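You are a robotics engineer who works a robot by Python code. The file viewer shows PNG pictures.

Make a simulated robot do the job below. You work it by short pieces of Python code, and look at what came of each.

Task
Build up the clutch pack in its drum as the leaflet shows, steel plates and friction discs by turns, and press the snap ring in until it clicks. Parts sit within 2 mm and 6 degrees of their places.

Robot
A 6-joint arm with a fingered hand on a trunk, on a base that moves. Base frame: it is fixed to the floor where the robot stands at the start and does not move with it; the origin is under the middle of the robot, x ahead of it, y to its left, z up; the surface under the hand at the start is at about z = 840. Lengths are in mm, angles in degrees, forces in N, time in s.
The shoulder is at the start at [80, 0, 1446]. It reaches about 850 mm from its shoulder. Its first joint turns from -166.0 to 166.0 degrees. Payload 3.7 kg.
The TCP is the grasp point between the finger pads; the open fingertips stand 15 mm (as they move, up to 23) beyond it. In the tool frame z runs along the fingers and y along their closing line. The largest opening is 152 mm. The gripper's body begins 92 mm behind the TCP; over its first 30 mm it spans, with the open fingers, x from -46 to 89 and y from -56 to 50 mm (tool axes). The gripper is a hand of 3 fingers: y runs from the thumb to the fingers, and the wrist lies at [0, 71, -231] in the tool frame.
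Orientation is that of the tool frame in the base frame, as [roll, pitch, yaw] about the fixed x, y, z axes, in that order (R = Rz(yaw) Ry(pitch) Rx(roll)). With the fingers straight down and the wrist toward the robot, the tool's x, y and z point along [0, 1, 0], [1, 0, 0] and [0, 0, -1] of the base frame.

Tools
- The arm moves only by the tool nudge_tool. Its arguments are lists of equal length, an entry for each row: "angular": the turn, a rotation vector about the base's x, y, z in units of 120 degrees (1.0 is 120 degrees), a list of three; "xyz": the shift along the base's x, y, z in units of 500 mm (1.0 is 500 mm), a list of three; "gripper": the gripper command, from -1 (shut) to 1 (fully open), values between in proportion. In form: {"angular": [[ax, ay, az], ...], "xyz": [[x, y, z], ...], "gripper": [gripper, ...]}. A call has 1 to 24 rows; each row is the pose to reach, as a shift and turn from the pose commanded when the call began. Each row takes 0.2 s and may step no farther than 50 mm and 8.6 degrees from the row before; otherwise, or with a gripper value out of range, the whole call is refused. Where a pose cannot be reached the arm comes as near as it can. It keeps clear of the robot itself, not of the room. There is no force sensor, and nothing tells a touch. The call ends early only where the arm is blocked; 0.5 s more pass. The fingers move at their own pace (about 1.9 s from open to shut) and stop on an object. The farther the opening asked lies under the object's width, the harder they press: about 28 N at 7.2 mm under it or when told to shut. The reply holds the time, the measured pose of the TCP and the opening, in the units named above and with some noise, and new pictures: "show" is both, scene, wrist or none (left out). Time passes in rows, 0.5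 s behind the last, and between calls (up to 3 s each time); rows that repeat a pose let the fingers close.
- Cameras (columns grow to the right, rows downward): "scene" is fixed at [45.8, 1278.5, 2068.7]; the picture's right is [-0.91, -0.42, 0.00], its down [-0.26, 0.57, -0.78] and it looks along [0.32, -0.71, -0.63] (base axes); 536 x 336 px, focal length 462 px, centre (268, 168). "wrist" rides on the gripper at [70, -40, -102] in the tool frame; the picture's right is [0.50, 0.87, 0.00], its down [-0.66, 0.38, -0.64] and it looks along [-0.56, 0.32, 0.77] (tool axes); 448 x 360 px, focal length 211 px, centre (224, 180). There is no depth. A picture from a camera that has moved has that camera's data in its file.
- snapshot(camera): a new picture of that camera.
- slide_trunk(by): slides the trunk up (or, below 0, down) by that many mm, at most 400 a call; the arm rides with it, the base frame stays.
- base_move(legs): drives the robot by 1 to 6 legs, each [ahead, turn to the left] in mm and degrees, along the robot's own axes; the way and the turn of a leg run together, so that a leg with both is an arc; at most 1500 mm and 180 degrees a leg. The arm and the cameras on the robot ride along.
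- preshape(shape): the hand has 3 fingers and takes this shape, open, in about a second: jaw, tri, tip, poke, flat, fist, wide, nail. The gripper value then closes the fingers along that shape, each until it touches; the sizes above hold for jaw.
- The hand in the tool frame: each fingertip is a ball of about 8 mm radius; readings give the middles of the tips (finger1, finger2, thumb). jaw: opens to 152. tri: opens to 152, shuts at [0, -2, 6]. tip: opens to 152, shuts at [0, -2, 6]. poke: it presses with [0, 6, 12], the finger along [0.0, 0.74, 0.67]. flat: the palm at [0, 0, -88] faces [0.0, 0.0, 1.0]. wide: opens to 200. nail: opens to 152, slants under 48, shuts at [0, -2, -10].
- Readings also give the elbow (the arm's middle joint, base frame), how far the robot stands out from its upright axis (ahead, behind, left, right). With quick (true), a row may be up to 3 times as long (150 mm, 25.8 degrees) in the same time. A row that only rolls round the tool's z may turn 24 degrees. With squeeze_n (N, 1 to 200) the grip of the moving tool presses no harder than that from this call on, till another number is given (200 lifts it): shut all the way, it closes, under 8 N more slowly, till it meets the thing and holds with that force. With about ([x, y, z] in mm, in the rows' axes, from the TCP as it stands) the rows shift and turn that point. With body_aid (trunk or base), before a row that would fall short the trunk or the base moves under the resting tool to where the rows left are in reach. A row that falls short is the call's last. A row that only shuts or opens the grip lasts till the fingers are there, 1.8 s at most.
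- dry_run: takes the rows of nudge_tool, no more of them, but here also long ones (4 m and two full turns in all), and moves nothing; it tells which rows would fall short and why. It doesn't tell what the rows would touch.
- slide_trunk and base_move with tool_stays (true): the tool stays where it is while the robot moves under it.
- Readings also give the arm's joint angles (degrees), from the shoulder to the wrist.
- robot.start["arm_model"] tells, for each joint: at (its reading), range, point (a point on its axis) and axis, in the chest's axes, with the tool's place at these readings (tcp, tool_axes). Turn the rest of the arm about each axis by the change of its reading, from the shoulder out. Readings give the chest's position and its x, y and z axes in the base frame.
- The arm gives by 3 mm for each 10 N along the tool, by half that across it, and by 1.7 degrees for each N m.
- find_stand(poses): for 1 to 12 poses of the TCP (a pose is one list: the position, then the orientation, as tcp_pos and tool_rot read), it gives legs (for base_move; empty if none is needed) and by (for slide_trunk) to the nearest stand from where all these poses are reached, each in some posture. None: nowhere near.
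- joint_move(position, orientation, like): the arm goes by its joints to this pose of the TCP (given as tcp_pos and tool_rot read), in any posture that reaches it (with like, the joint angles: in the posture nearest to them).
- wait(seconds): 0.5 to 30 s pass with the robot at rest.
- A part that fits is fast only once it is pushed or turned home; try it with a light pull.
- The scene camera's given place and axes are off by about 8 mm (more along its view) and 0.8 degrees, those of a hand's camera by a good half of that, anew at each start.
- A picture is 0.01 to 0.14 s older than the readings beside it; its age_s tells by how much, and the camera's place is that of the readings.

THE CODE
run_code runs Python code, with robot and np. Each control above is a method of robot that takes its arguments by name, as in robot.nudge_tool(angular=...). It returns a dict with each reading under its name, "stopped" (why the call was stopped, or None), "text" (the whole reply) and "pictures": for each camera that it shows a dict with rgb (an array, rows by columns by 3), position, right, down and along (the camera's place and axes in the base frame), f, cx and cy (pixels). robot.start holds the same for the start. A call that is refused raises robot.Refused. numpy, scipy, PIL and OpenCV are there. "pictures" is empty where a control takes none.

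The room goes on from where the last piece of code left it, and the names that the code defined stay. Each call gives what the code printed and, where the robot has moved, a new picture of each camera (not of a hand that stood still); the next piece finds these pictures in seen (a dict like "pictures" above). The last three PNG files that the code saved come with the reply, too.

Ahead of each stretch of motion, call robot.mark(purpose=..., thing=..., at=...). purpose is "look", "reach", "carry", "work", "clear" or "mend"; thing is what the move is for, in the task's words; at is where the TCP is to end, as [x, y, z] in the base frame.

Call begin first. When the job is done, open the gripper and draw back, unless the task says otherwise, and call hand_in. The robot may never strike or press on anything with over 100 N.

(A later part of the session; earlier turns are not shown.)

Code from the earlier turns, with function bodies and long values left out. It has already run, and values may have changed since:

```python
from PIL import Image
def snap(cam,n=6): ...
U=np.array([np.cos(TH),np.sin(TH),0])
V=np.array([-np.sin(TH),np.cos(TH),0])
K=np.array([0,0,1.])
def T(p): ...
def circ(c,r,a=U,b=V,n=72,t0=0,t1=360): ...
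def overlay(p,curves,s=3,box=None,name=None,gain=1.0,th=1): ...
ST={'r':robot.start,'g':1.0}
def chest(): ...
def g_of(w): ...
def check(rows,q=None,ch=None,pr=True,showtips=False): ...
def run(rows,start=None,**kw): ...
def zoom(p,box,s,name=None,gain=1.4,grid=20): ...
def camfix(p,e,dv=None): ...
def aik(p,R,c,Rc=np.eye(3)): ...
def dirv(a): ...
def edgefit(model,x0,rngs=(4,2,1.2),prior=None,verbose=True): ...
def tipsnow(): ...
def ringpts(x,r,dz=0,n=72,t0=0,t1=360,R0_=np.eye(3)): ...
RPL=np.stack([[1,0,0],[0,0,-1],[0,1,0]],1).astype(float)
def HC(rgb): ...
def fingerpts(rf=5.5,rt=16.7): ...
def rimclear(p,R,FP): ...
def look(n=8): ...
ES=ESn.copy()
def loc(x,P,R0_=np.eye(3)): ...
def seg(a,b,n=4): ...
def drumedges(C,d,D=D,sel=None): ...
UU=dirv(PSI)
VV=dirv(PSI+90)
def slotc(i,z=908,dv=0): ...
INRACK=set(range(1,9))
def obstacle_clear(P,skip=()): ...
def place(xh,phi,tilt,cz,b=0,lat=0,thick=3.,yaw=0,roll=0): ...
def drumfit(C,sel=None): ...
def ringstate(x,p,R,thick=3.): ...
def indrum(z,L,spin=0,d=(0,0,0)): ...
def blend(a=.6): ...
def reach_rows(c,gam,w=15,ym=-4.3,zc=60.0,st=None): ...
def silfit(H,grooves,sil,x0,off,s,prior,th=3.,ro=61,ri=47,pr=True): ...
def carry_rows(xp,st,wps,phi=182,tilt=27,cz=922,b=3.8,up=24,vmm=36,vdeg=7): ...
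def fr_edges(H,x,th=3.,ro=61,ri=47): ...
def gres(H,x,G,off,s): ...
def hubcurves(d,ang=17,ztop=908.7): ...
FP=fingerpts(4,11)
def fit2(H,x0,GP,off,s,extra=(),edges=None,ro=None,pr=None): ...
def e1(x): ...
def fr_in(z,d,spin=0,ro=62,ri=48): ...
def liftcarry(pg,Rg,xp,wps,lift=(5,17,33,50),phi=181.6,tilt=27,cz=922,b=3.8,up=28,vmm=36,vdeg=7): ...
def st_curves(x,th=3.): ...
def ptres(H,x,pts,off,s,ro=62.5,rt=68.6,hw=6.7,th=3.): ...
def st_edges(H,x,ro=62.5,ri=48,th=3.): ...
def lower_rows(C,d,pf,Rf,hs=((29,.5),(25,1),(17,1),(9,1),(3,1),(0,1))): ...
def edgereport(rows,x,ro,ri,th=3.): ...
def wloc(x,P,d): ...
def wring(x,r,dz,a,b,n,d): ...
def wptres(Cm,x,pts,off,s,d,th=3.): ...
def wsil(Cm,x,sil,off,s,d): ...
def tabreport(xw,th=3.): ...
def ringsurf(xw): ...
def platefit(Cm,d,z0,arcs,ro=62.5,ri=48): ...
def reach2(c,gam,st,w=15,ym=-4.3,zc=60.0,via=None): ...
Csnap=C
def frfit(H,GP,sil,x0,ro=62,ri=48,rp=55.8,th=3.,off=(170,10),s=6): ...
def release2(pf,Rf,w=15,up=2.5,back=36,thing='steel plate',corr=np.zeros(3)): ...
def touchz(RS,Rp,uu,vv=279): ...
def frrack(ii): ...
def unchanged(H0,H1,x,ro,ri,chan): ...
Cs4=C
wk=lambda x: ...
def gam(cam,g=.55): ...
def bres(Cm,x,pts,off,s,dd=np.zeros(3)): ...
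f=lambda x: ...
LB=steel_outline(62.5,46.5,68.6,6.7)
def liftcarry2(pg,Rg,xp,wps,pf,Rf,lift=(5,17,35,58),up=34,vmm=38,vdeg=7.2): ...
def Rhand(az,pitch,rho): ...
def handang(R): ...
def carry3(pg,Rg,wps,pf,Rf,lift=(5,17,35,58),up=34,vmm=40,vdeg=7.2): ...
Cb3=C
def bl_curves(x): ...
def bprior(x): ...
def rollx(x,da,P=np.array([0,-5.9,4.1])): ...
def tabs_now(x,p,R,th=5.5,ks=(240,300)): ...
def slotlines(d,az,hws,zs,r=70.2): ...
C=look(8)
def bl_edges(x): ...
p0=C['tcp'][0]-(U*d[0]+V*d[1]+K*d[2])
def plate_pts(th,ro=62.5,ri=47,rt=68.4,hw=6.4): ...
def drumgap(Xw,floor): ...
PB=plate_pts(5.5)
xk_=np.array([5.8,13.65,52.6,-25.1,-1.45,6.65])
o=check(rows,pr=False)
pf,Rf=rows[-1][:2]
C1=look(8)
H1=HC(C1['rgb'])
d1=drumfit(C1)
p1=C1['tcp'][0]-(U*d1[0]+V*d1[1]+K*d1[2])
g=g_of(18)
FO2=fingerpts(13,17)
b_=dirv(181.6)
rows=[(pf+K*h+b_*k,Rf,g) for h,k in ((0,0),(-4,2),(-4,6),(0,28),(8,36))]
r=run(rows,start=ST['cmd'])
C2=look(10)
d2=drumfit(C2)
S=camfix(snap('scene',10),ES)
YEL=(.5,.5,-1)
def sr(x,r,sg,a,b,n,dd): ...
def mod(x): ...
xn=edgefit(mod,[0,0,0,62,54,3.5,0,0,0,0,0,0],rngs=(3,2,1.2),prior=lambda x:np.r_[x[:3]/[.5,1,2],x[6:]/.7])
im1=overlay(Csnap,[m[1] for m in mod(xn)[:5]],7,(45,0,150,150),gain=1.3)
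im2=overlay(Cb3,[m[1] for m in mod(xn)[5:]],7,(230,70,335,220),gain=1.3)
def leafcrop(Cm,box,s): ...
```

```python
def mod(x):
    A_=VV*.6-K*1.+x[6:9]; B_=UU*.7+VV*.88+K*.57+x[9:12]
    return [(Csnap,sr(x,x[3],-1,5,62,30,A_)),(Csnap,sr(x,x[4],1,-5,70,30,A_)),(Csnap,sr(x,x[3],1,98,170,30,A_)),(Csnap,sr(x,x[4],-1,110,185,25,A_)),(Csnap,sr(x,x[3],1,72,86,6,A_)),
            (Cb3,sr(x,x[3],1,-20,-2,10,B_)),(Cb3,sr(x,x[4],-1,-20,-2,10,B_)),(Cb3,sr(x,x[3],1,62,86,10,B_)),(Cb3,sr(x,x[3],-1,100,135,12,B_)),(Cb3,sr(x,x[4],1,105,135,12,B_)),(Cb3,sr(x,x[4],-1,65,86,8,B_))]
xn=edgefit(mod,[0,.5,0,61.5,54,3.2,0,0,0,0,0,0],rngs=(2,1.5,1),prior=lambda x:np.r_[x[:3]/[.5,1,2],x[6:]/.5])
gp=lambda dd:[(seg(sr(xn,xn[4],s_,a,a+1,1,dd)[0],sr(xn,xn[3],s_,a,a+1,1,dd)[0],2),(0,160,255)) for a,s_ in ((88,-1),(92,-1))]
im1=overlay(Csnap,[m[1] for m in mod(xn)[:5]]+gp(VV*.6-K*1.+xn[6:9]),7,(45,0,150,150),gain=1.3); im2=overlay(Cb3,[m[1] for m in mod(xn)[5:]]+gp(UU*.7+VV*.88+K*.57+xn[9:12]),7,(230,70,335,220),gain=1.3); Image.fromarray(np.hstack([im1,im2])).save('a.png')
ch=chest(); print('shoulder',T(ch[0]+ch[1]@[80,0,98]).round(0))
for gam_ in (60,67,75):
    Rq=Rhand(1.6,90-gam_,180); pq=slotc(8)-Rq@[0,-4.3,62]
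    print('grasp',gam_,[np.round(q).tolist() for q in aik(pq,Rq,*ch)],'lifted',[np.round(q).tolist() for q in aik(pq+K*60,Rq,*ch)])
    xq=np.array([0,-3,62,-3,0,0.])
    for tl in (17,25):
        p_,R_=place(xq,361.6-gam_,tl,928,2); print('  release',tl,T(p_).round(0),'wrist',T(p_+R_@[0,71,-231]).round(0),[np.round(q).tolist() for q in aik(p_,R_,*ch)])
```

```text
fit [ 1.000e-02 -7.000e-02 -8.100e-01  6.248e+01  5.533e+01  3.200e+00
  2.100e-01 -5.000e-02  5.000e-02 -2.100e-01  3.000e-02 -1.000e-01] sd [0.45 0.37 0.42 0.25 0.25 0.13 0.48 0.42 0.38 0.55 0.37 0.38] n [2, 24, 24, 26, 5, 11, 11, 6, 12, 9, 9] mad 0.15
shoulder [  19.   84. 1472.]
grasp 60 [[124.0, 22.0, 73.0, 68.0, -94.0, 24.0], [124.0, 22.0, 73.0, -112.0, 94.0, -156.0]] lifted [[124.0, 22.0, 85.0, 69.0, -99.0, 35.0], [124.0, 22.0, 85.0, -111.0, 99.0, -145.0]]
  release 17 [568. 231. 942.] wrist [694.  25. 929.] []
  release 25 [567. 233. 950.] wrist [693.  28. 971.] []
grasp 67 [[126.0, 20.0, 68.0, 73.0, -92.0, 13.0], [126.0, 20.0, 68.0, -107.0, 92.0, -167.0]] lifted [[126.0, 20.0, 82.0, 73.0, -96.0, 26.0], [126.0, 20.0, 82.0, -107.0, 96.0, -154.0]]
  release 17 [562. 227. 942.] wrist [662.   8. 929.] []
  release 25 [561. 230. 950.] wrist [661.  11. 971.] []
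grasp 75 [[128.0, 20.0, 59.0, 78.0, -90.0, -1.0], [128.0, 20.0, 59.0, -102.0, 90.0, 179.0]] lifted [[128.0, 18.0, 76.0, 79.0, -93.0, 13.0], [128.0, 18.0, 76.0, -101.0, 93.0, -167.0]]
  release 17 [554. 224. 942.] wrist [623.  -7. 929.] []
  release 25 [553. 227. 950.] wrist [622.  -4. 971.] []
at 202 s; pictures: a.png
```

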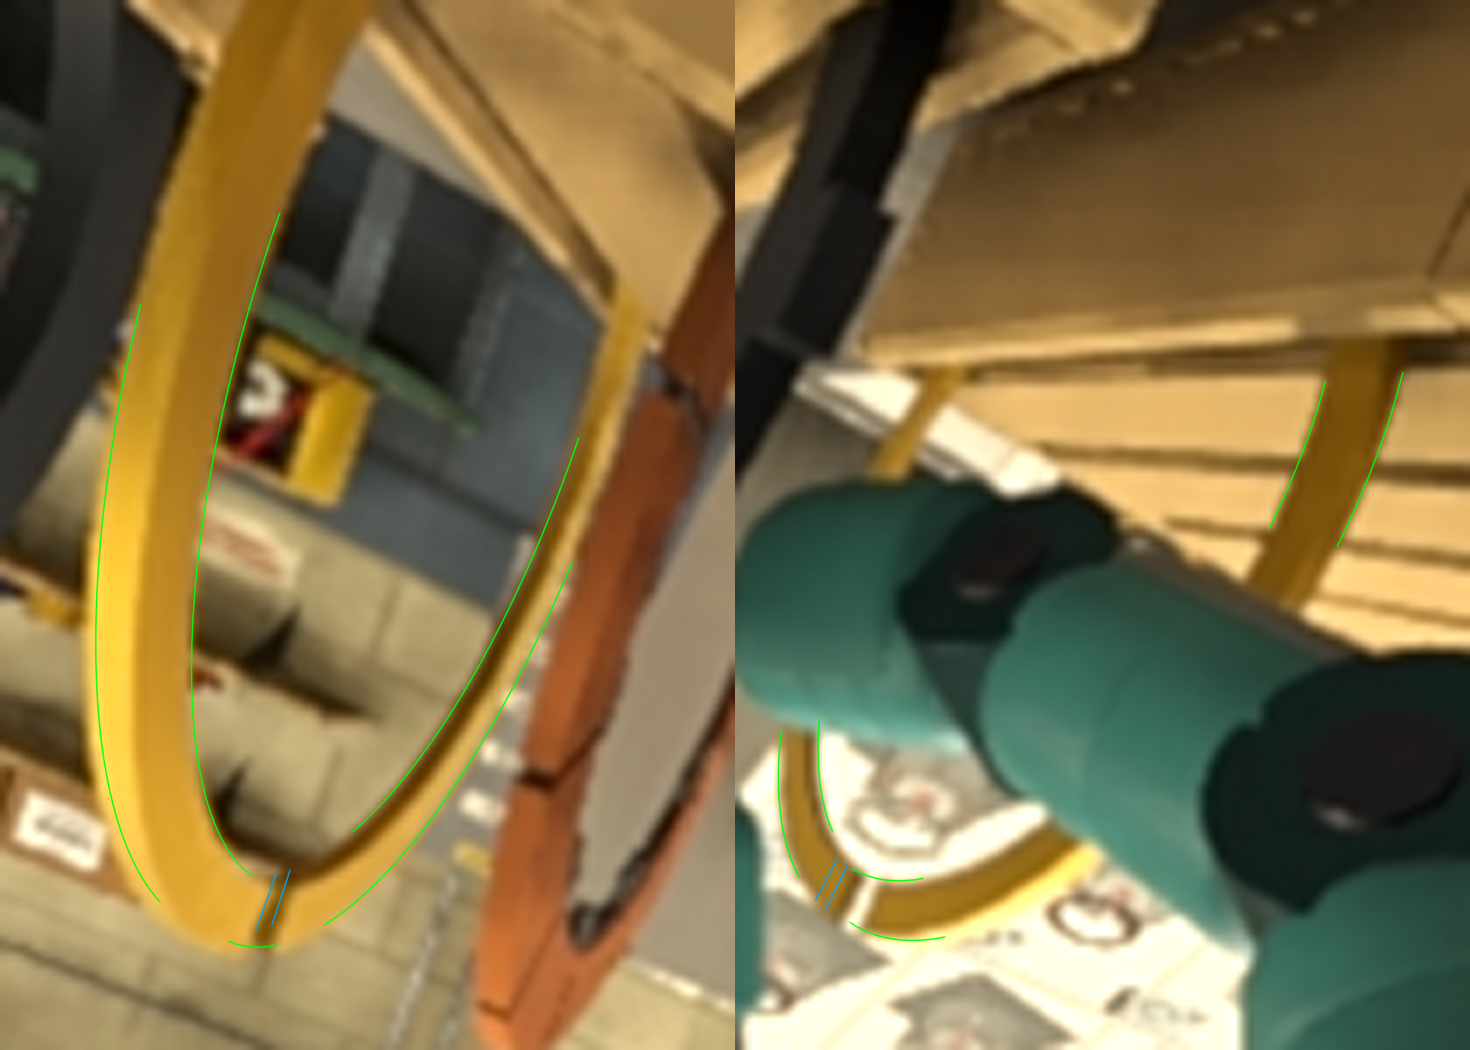

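```python
cs=slotc(8,z=907.7); st=blend(); pg,Rg,rows=reach_rows(cs,60,w=15,ym=-4.3,zc=64.0,st=st)
cl=[round(min(obstacle_clear(p+FO2@R.T,skip=(8,)).values())) for p,R,g in rows] if False else None
INRACK_=set(INRACK); INRACK.clear(); INRACK.add(8)
print([round(min(obstacle_clear(p+FO2@R.T).values())) for p,R,g in rows]); o=check(rows,pr=False); Q=np.array([q for q,e_ in o]); print(max(e_ for q,e_ in o),Q[:,3].round(0),Q[:,4].round(0),np.abs(np.diff(Q,axis=0)).max(0).round(0))
assert max(e_ for q,e_ in o)<.1 and np.abs(np.diff(Q,axis=0)).max()<30
robot.mark(purpose='reach',thing='snap ring',at=pg.tolist()); r=run(rows,start=st)
C=look(10); print(T(C['tcp'][0]),T(rows[-1][0])); Csn2=C
cv=[(circ(cs+VV*dv,r_,-UU,K,90),col) for dv,col in ((-1.6,(0,255,0)),(1.6,(0,160,255))) for r_ in (62.5,55.3)]
overlay(C,cv,8,(170,50,290,200),'a.png',1.3); zoom(C,(170,50,290,200),8,'b.png',1.3,0);
```

```text
[31, 40, 54, 70, 64, 65, 66, 67, 67, 66, 44, 33, 18, 14]
1.3449272721834052e-11 [-152. -146. -140. -134. -128. -121. -112.  -99.  -78.  -49.  -27.  -16.
  -17.  -17.] [-67. -65. -62. -58. -53. -47. -40. -32. -25. -24. -29. -37. -38. -39.] [10.  5.  6. 29.  8. 24.]
t 205.6 stopped None uvz [ 484.2 -140.7  951. ] rot [179.9, 60.4, 159.2] w 15.3 q [108.9, 2.0, 0.0, 102.4, -17.0, -38.3, -92.3] chest [3.4, 5.2, 1372.5]
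[ 484.89891112 -140.48684638  950.29369342] [ 484.63198345 -138.38765708  950.7       ]
at 206 s; pictures: scene, wrist, a.png, b.png
```

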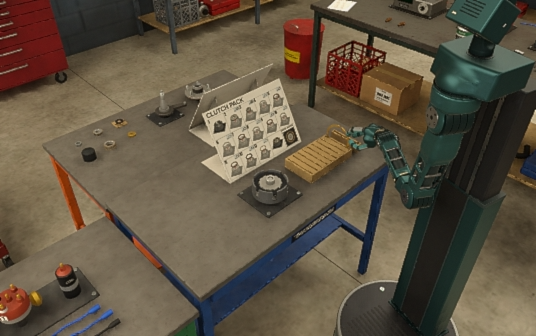

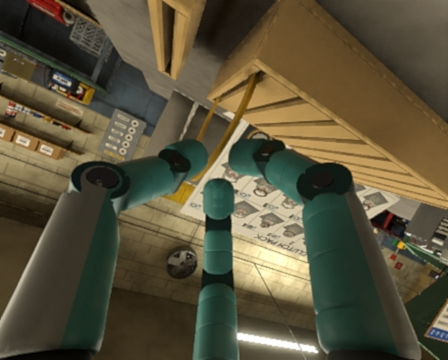

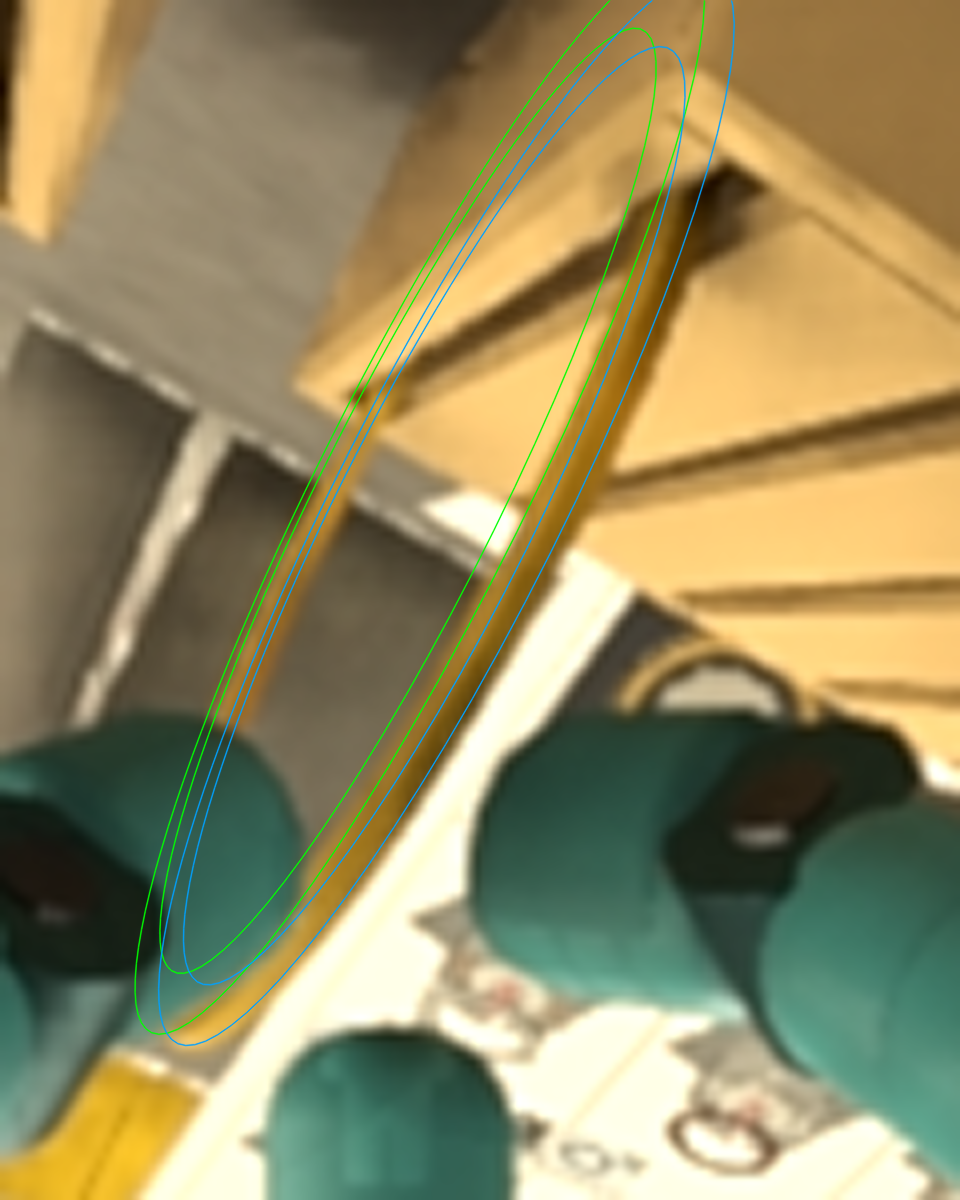

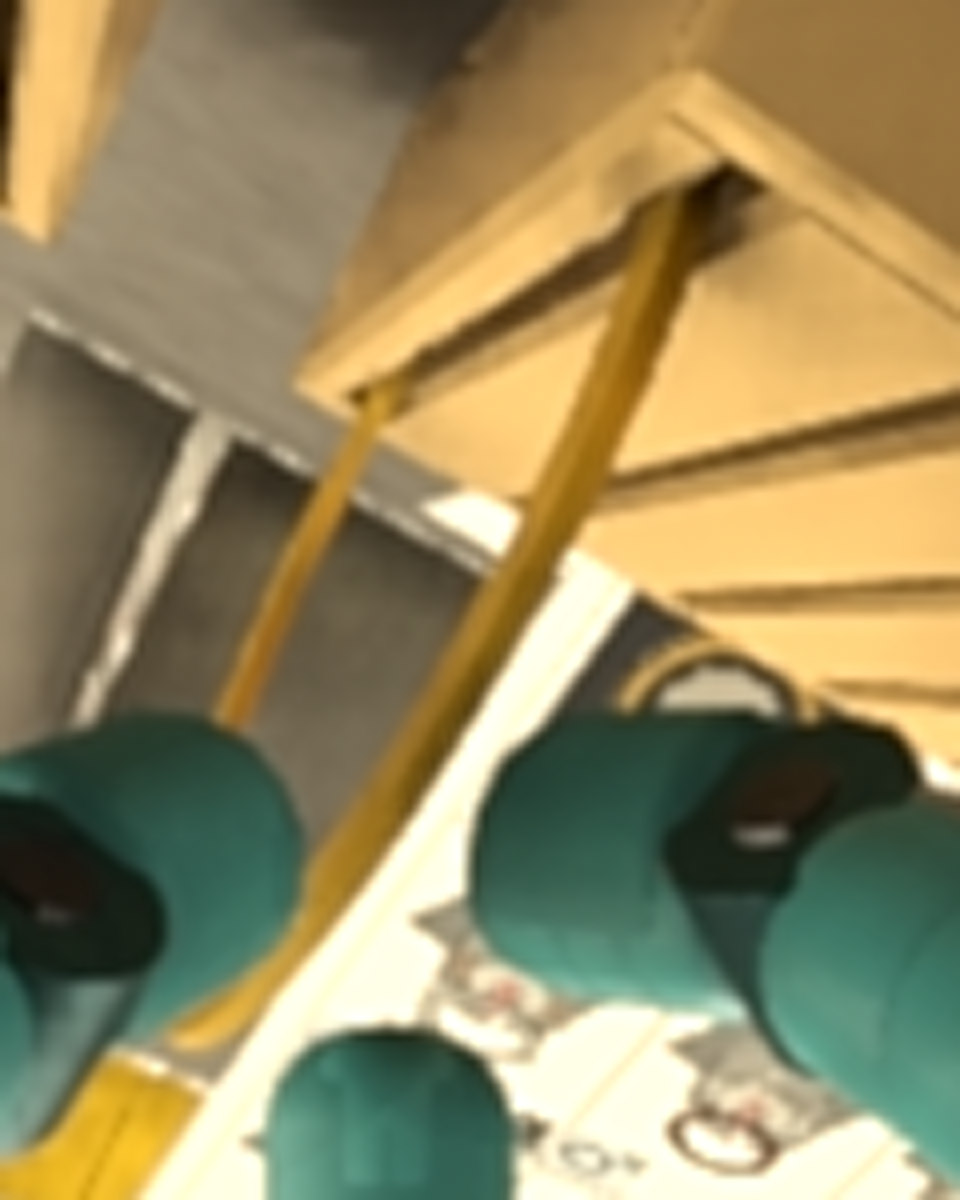

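```python
def sr2(x,r,sg,a,b,n): return circ(cs+UU*x[0]+VV*(x[1]+sg*1.6)+K*x[2],r,-UU,K,n,a,b)
mod=lambda x:[(C,sr2(x,62.5,1,-14,70,45),0,YEL),(C,sr2(x,55.3,-1,-14,42,30),0,YEL),(C,sr2(x,62.5,-1,162,200,15),0,YEL),(C,sr2(x,55.3,1,160,200,15),0,YEL),(C,sr2(x,62.5,1,72,98,10),0,YEL)]
e1_=edgefit(mod,[0,1,0],rngs=(2,1.5,1),prior=lambda x:x/[1,2,1])
e2_=edgefit(lambda x:[m[:2] for m in mod(x)],[0,1,0],rngs=(1.5,1),prior=lambda x:x/[1,2,1])
e=(e1_+e2_)/2; overlay(C,[m[1] for m in mod(e)],8,(170,50,290,200),'a.png',1.3)
INRACK.clear()
xnp=np.array([3.5,-2,63.5,-4.5,0,3]); pf,Rf=place(xnp,181.6,19.5,931.5,1.5); print(T(pf),handang(Rf),rimclear(pf,Rf,FP))
rows2=carry3(pg,Rg,[((502,-105,1006),(0,30,5)),((498,0,1012),(-2,29,28)),((489,130,1008),(-1,24,62)),((483,225,998),(2,18,82))],pf,Rf,lift=(5,17,35,56),up=26)
o=check(rows2,pr=False); Q=np.array([q for q,e_ in o]); print(len(rows2),max(e_ for q,e_ in o),Q[:,4].round(0),np.abs(np.diff(Q,axis=0)).max(0).round(0))
for xx in (xnp,[12,4,61,-13,0,12]): print([round(min(obstacle_clear(p+ringpts(xx,62.5,1.6,R0_=RPL)@R.T).values())) for p,R,g in rows2])
```

```text
fit [7.11 2.51 1.07] sd [0.83 0.18 0.2 ] n [41, 17, 16, 16, 5] mad 0.25
fit [-1.    0.99 -0.51] sd [0.86 0.21 0.22] n [41, 26, 13, 14, 5] mad 0.26
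[477.37289349 278.90555245 947.44457325] [ 4.7 15.  89.1] 8.211952323155515
19 8.244885460479412e-12 [-38. -40. -44. -48. -49. -47. -45. -44. -42. -40. -39. -38. -38. -38.
 -39. -40. -44. -46. -46.] [ 7.  3.  8. 10.  4.  4.]
[0, 0, 0, 15, 23, 28, 32, 36, 40, 44, 48, 53, 57, 63, 50, 39, 27, 21, 19]
[0, 0, 0, 9, 17, 21, 24, 26, 29, 32, 36, 40, 44, 50, 38, 25, 13, 7, 5]
at 206 s; pictures: a.png
```

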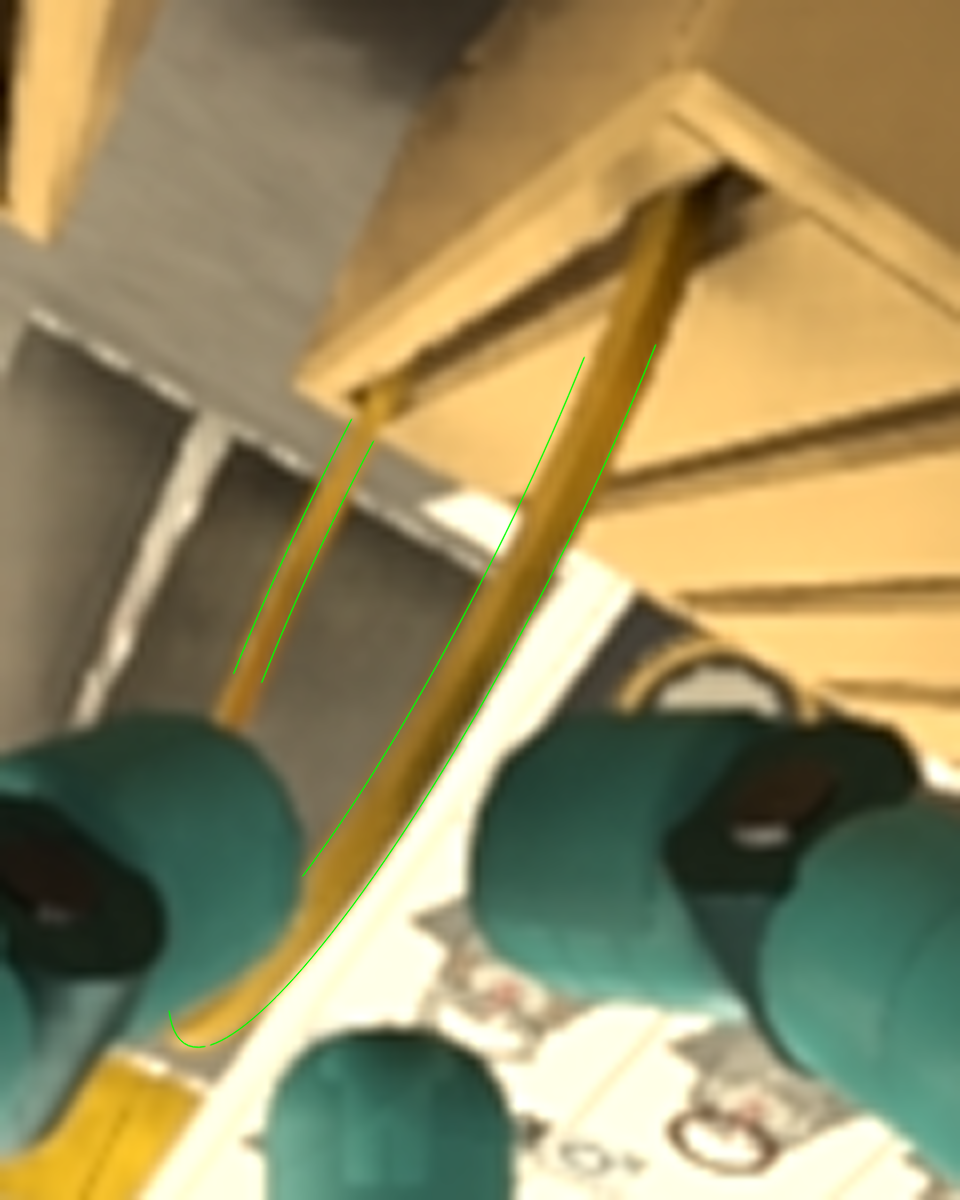

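```python
e=np.array([-.1,1.,-.2]); st=(C['tcp'][0]-(UU*e[0]+VV*e[1]+K*e[2]),C['tcp'][1]); zv=Rg[:,2]; g=g_of(15)
robot.mark(purpose='reach',thing='snap ring',at=pg.tolist())
r=run([(pg-zv*d_,Rg,g) for d_ in (13,5,0)]+[(pg,Rg,-1)]*2,start=st); print(np.round(r['fingertips'],1))
Cg=snap('wrist',4); zoom(Cg,(170,50,290,220),6,'c.png',1.3,0)
if 2.7<r['gripper_width']<6.8:
    robot.mark(purpose='carry',thing='snap ring',at=pf.tolist()); r=run(rows2,start=ST['cmd'])
C=look(10); H=HC(C['rgb']); d=drumfit(C); print(d.round(2),np.round(r['fingertips'],1))
def sn_curves(x,ro=62.5,ri=55.7,th=3.1): return [(ringpts(x,r_,dz,R0_=RPL),col) for dz,col in ((0,(0,255,0)),(th,(0,160,255))) for r_ in (ro,ri)]
overlay(H,sn_curves(xnp),6,(170,10,330,220),'b.png',1.3); zoom(C,(170,10,330,220),6,'a.png',1.3,0);
```

```text
t 207.6 stopped None uvz [ 503.5 -135.6  938.5] rot [-180.0, 59.6, 159.2] w 1.6 q [106.4, 4.3, 0.0, 97.8, -21.6, -37.4, -87.7] chest [3.6, 5.0, 1372.5]
[[ 6.4  2.8  4.1]
 [-5.2  3.2  4.7]
 [ 0.5 -9.3  7.5]]
[-8.99  0.02 -1.87] [[ 6.4  2.8  4.1]
 [-5.2  3.2  4.7]
 [ 0.5 -9.3  7.5]]
at 208 s; pictures: scene, wrist, c.png, b.png, a.png
```

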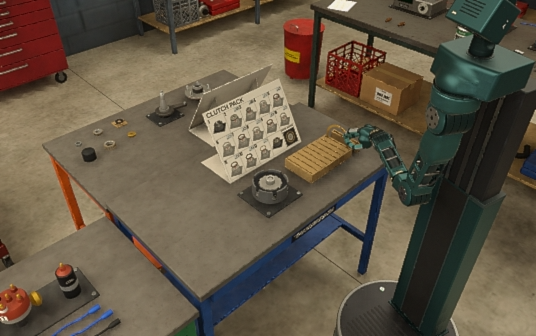

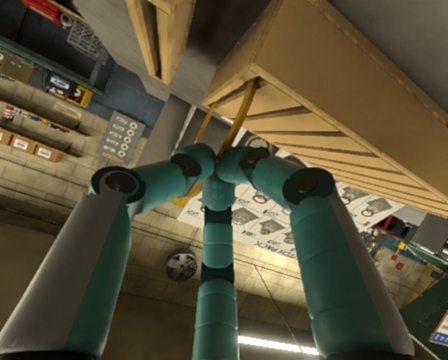

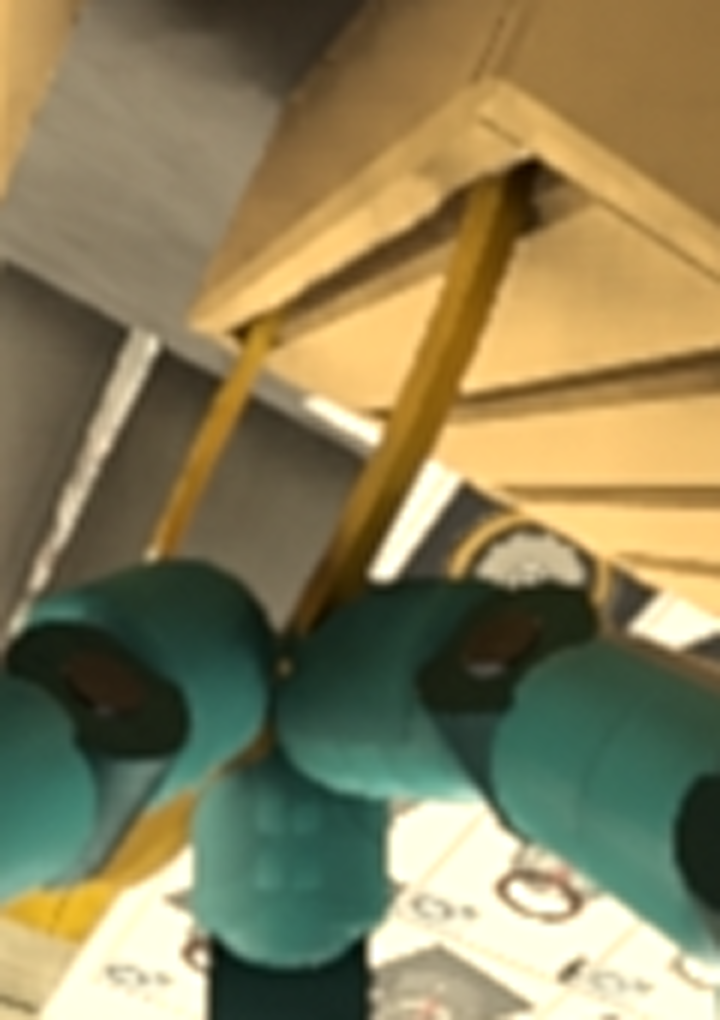

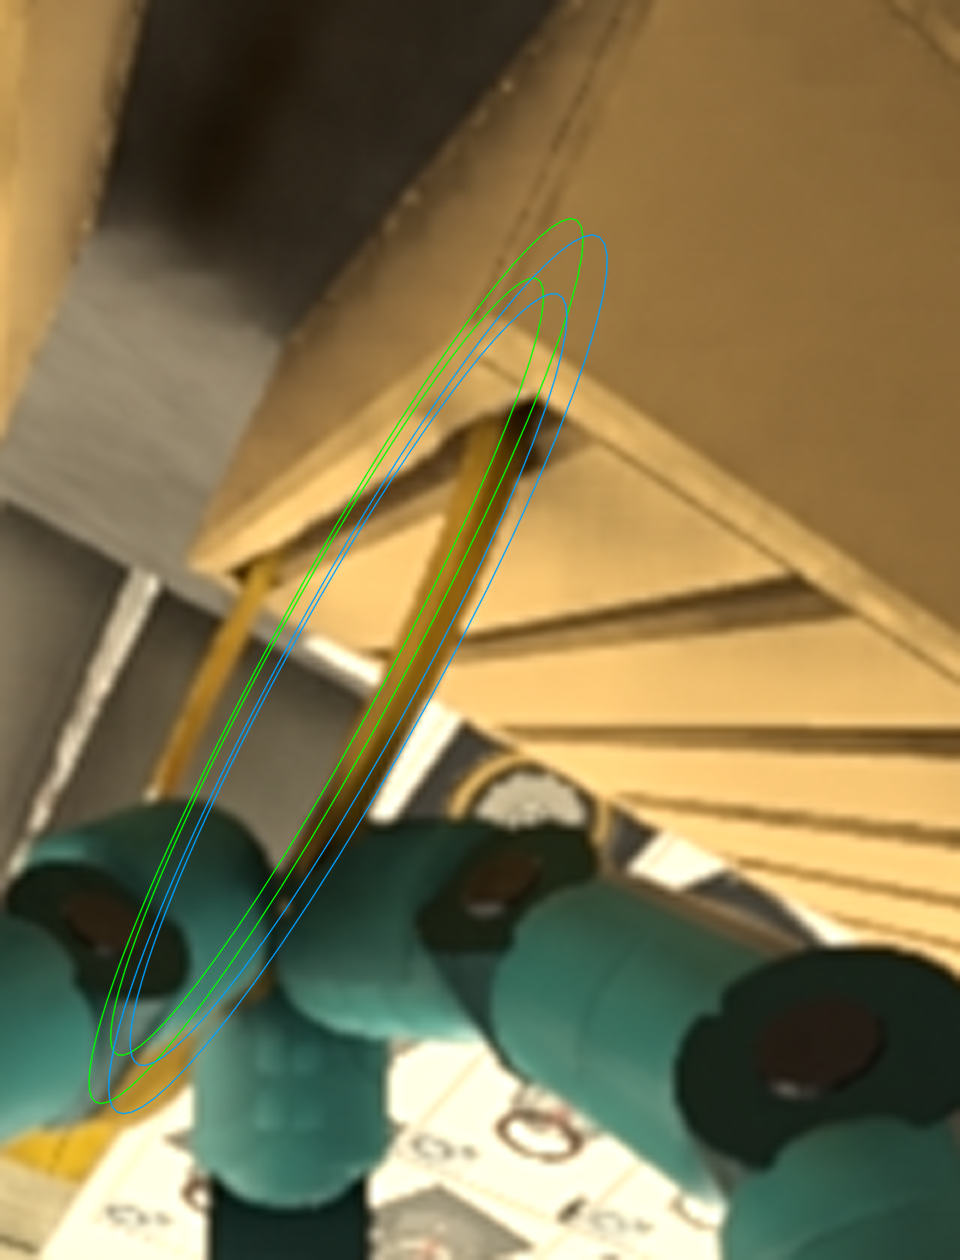

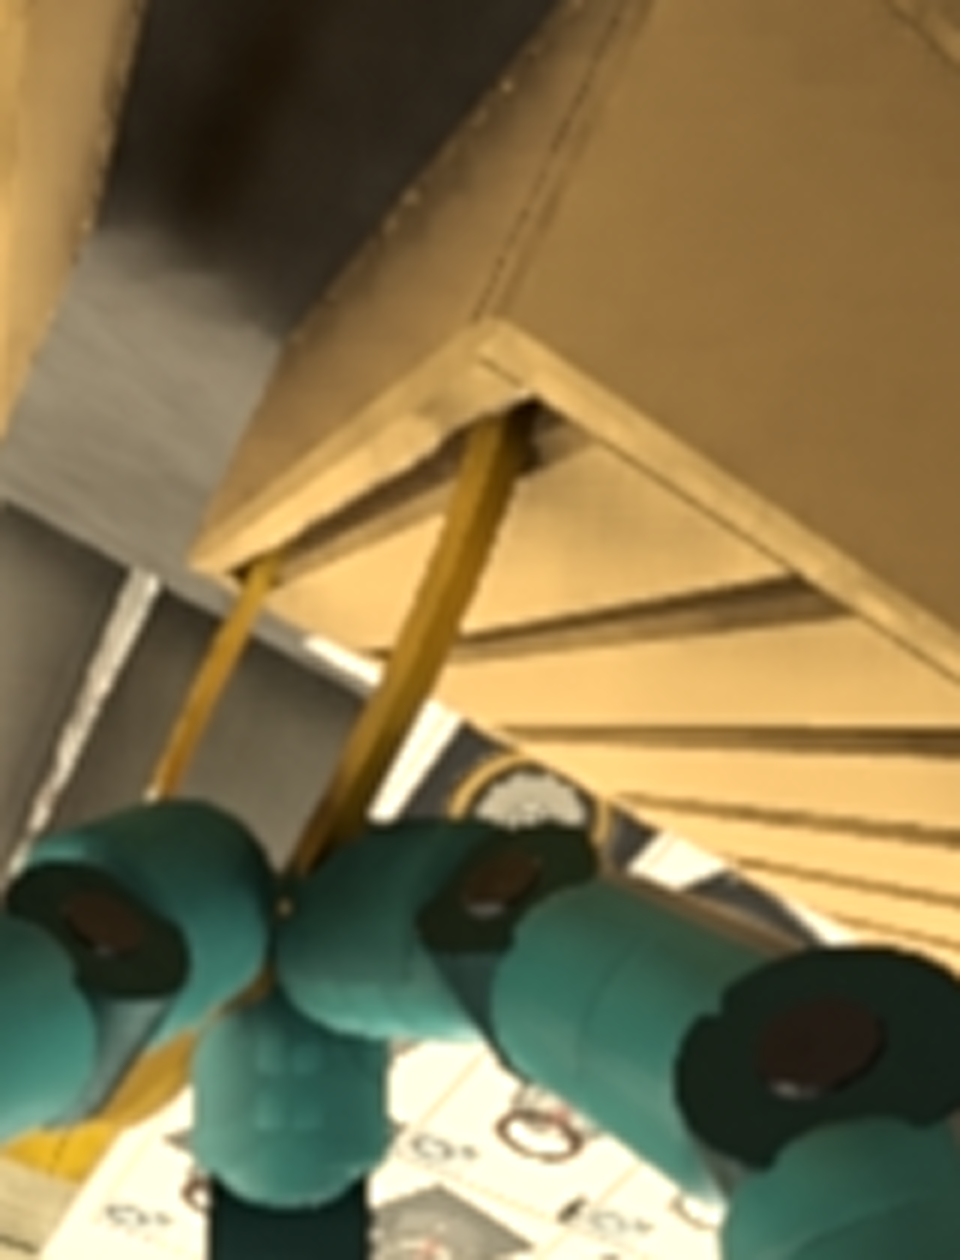

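```python
def mod(x):
    A_=VV*.6-K*1.+x[6:9]; B_=UU*.7+VV*.88+K*.57+x[9:12]
    return [(Csnap,sr(x,x[3],-1,5,62,30,A_),0,YEL),(Csnap,sr(x,x[3],1,5,50,30,A_)),(Csnap,sr(x,x[4],1,-5,70,30,A_)),(Csnap,sr(x,x[3],1,98,170,30,A_)),(Csnap,sr(x,x[4],-1,110,185,25,A_)),(Csnap,sr(x,x[4],1,100,150,20,A_)),
            (Cb3,sr(x,x[3],1,-20,-2,10,B_)),(Cb3,sr(x,x[4],-1,-20,-2,10,B_)),(Cb3,sr(x,x[3],-1,55,80,10,B_)),(Cb3,sr(x,x[3],-1,100,135,12,B_)),(Cb3,sr(x,x[4],1,105,135,12,B_)),(Cb3,sr(x,x[4],-1,65,82,8,B_))]
xn=edgefit(mod,[0,0,-.5,62.5,55,2.6,0,0,0,0,0,0],rngs=(2,1.5,1),prior=lambda x:np.r_[x[:3]/[.5,1,2],x[6:]/.5])
overlay(Csnap,[m[1] for m in mod(xn)[:6]],7,(45,0,150,150),'a.png',gain=1.3)
cz_=slotc(8)+UU*xn[0]+VV*xn[1]+K*xn[2]; pt,Rt=C['tcp']; xh0=np.r_[Rt.T@(cz_-pt)-[0,xn[5]/2,0],0,0,0]; print('ring centre in the tool by readings',xh0.round(1))
P_=lambda x,r,dz,a,b,n: ringpts(x,r,dz,n,a,b,R0_=RPL)
he=lambda x:[(H,P_(x,xn[3],xn[5],22,68,25)),(H,P_(x,xn[4],0,22,62,25)),(H,P_(x,xn[3],0,25,62,20)),(H,P_(x,xn[3],0,-135,-105,12)),(H,P_(x,xn[4],xn[5],-135,-105,12)),(H,P_(x,xn[3],xn[5],105,135,10))]
xh1=edgefit(he,xh0+[0,.5,0,0,0,0],rngs=(2.5,1.5,1),prior=lambda x:(x-xh0)/[.7,2,1.5,1,1,.1])
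overlay(H,sn_curves(xh1,xn[3],xn[4],xn[5]),6,(170,10,330,220),'b.png',1.3);
```

```text
fit [-1.800e-01  4.000e-02  2.000e-01  6.245e+01  5.420e+01  3.020e+00
 -1.100e-01 -1.300e-01  3.100e-01 -4.000e-02  2.200e-01 -2.900e-01] sd [0.51 0.39 0.51 0.22 0.22 0.05 0.41 0.45 0.51 0.44 0.41 0.5 ] n [31, 31, 27, 22, 24, 21, 11, 11, 11, 12, 10, 9] mad 0.24
ring centre in the tool by readings [-1.9 -7.6 63.3  0.   0.   0. ]
fit [-7.36 -5.63 66.73 -0.25  0.33  0.  ] sd [1.32 0.32 0.98 0.22 0.39 0.1 ] n [13, 7, 18, 12, 11, 7] mad 0.24
at 208 s; pictures: a.png, b.png
```

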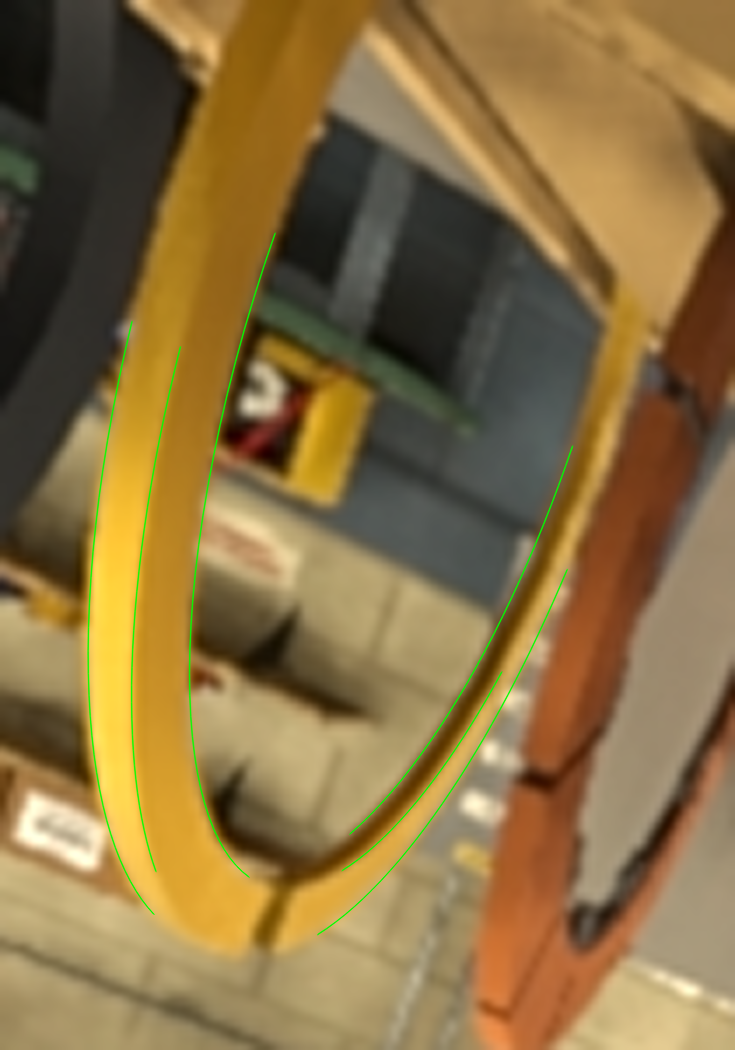

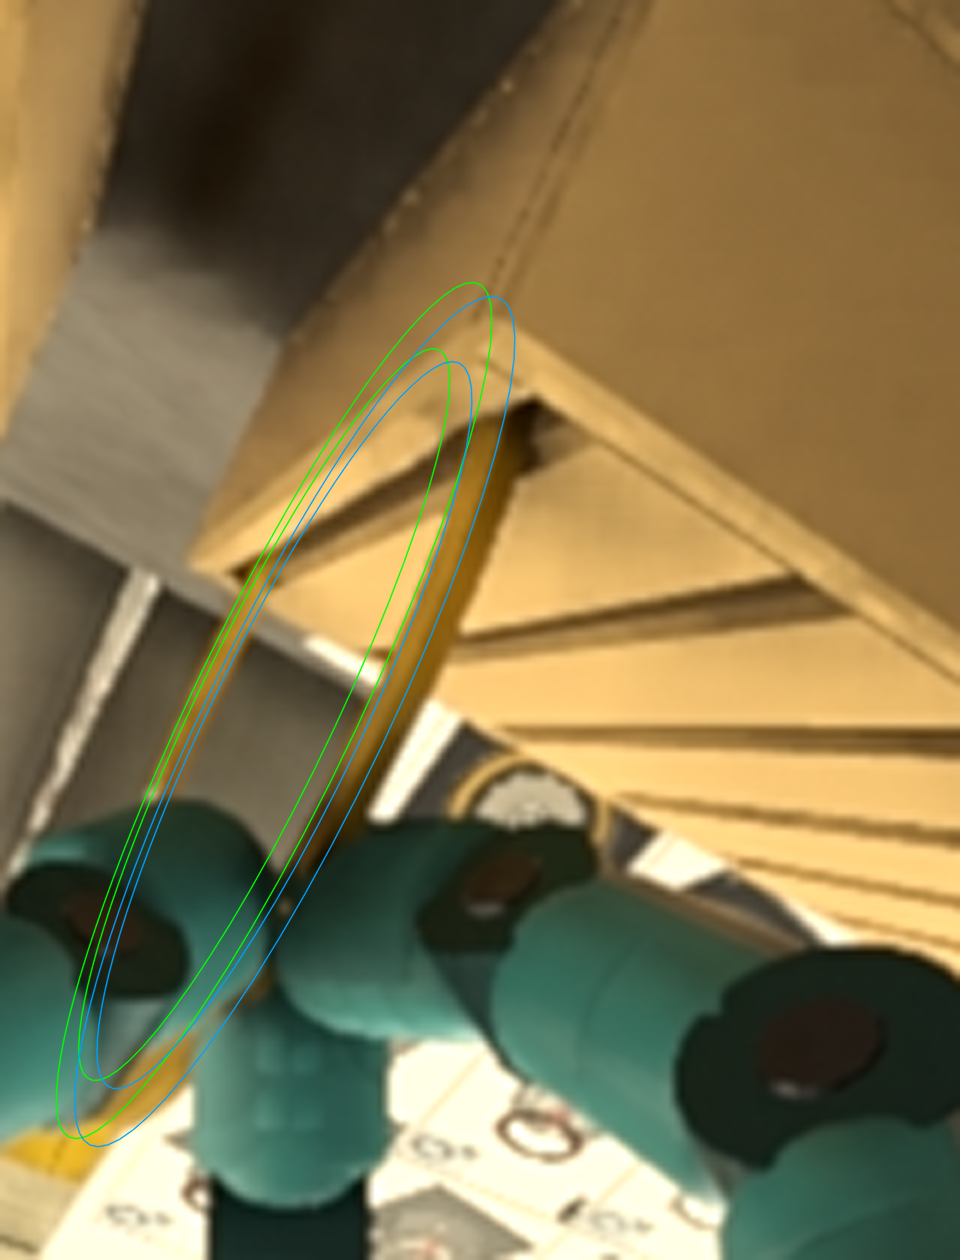

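```python
print(len(rows2)); 
for r in rows2[:6]: print(T(r[0]).round(1), r[2:] )
```

```text
19
[ 503.7 -137.9  944.7] (-1,)
[ 503.7 -137.9  956.7] (-1,)
[ 503.7 -137.9  974.7] (-1,)
[ 503.7 -137.9  995.7] (-1,)
[ 502.4 -114.3 1004.1] (-1.0,)
[ 500.9  -77.3 1008.6] (-1.0,)
at 208 s; pictures: none, as the robot has not moved
```

```python
C=look(8)
from PIL import Image
Image.fromarray(C['rgb'].astype(np.uint8)).resize((1344,1080),Image.LANCZOS).save('/tmp/a.png')
print(T(C['tcp'][0]), T(pg), T(ST['cmd'][0]))
S=snap('scene',6)
```

```text
[ 503.35377799 -136.07096404  938.65103578] [ 503.67711402 -137.85567842  939.7       ] [ 503.67711402 -137.85567842  939.7       ]
at 208 s; pictures: a.png
```

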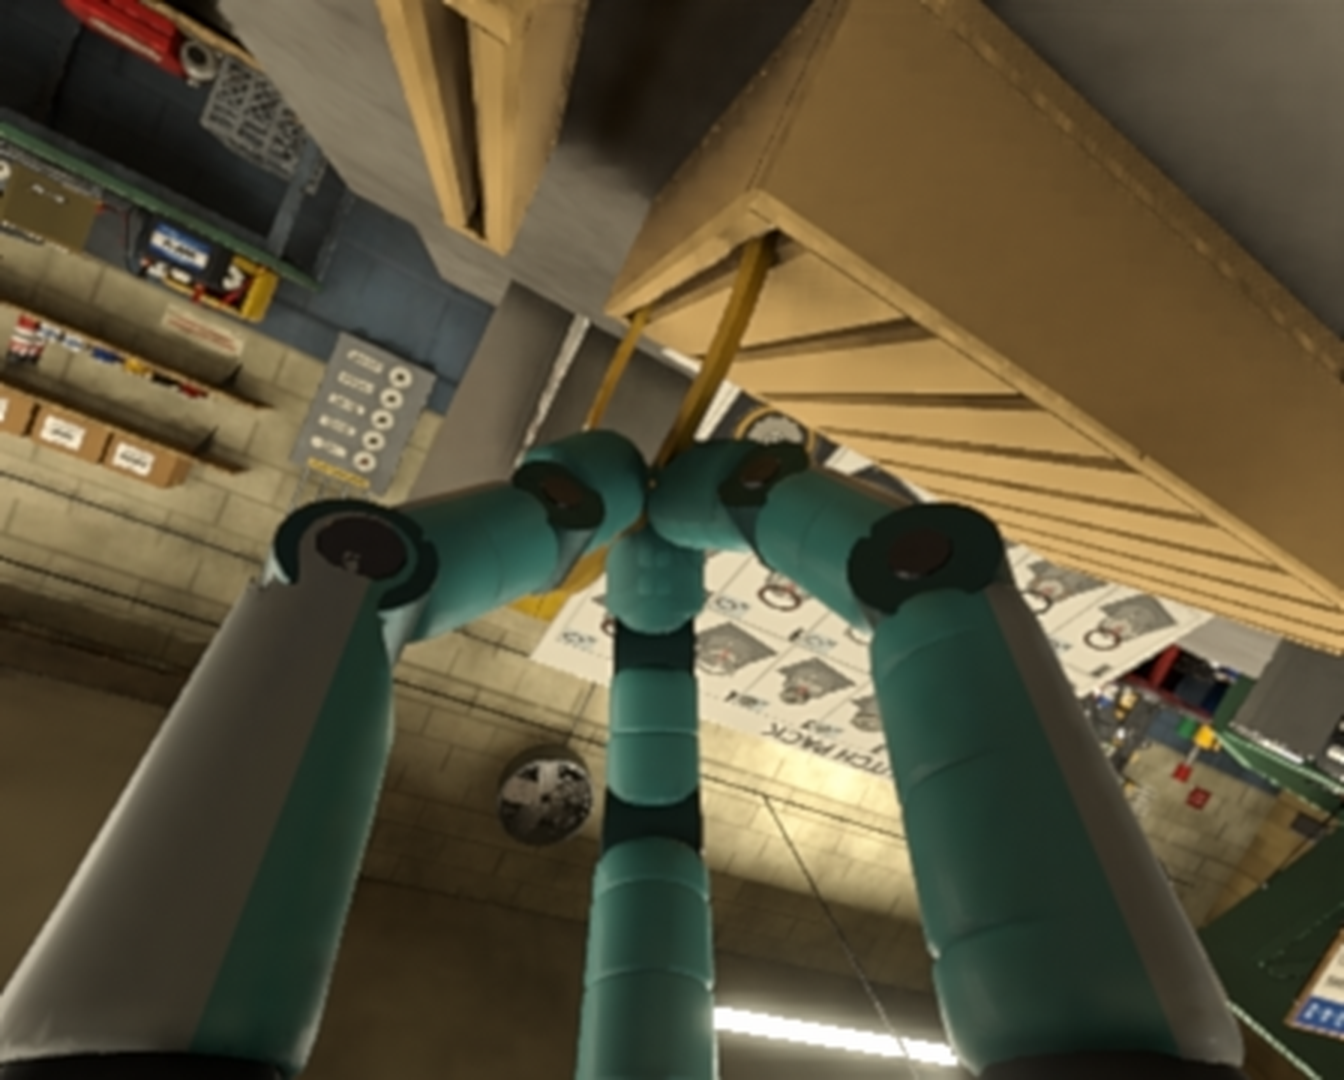

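```python
C0=C
robot.mark(purpose='carry',thing='snap ring',at=rows2[-1][0].tolist())
r=run(rows2[:2],start=ST['cmd'])
C=look(8)
a=zoom(C0,(140,60,310,230),4,gain=1.5); b=zoom(C,(140,60,310,230),4,gain=1.5)
Image.fromarray(np.hstack([a,b])).save('/tmp/a.png')
print(T(C['tcp'][0]), tipsnow())
```

```text
t 208.5 stopped None uvz [ 502.6 -133.6  956.9] rot [-179.8, 59.6, 159.3] w 1.7 q [106.2, 4.4, 0.0, 101.5, -20.4, -41.1, -89.5] chest [3.5, 5.1, 1372.5]
[ 502.52476655 -134.18756913  956.7215995 ] [[ 416.52735956 -311.73464126  951.57197936]
 [ 421.68792368 -313.68838749  959.00107444]
 [ 416.79178725 -325.21129667  952.68994046]]
at 208 s; pictures: scene, wrist, a.png
```

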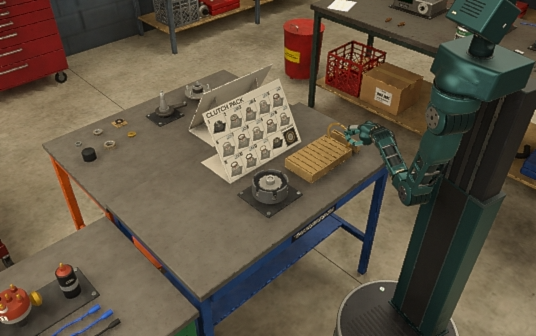

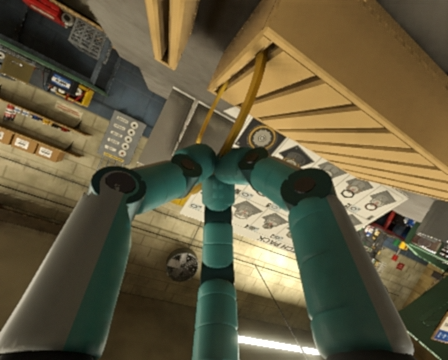

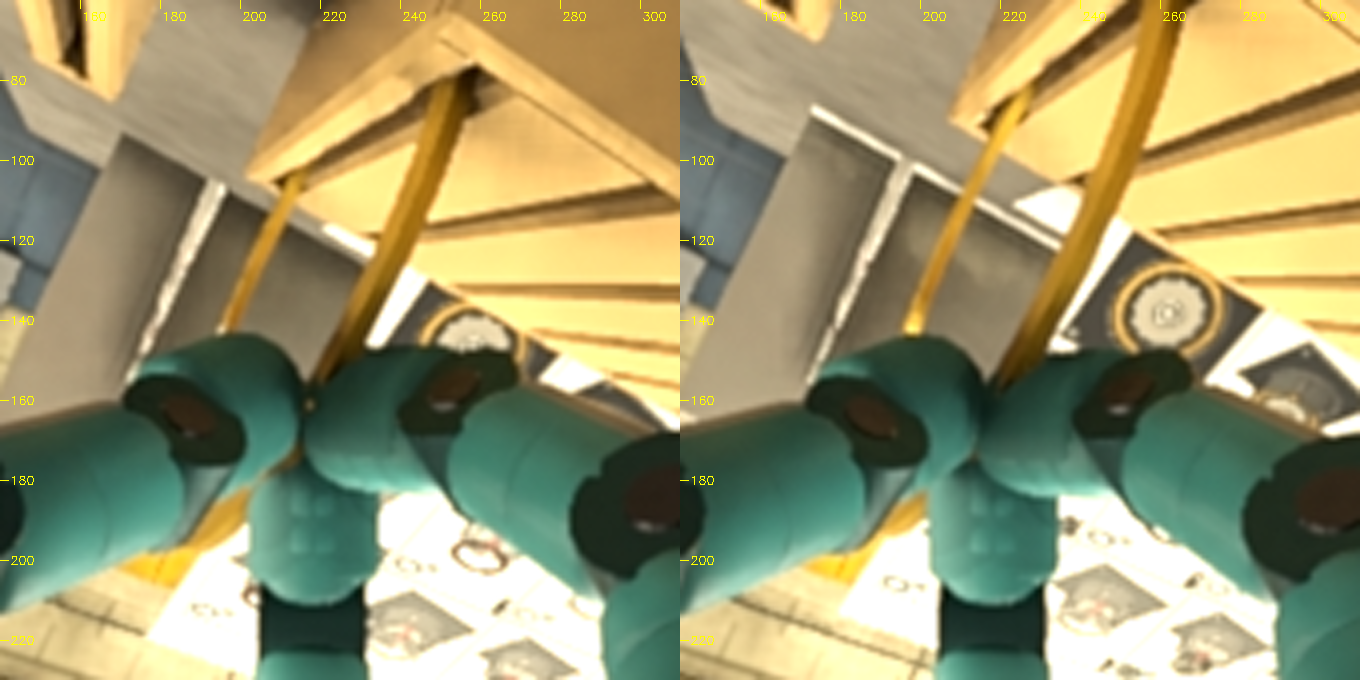

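```python
print(RPL)
S1=snap('scene',8)
a=zoom(S,(315,108,385,168),10,gain=1.3,grid=10); b=zoom(S1,(315,108,385,168),10,gain=1.3,grid=10)
Image.fromarray(np.hstack([a,b])).save('/tmp/b.png')
a=zoom(C0,(160,40,290,220),5,gain=1.2); b=zoom(C,(160,40,290,220),5,gain=1.2)
Image.fromarray(np.hstack([a,b])).save('/tmp/a.png')
```

```text
[[ 1.  0.  0.]
 [ 0.  0.  1.]
 [ 0. -1.  0.]]
at 208 s; pictures: b.png, a.png
```

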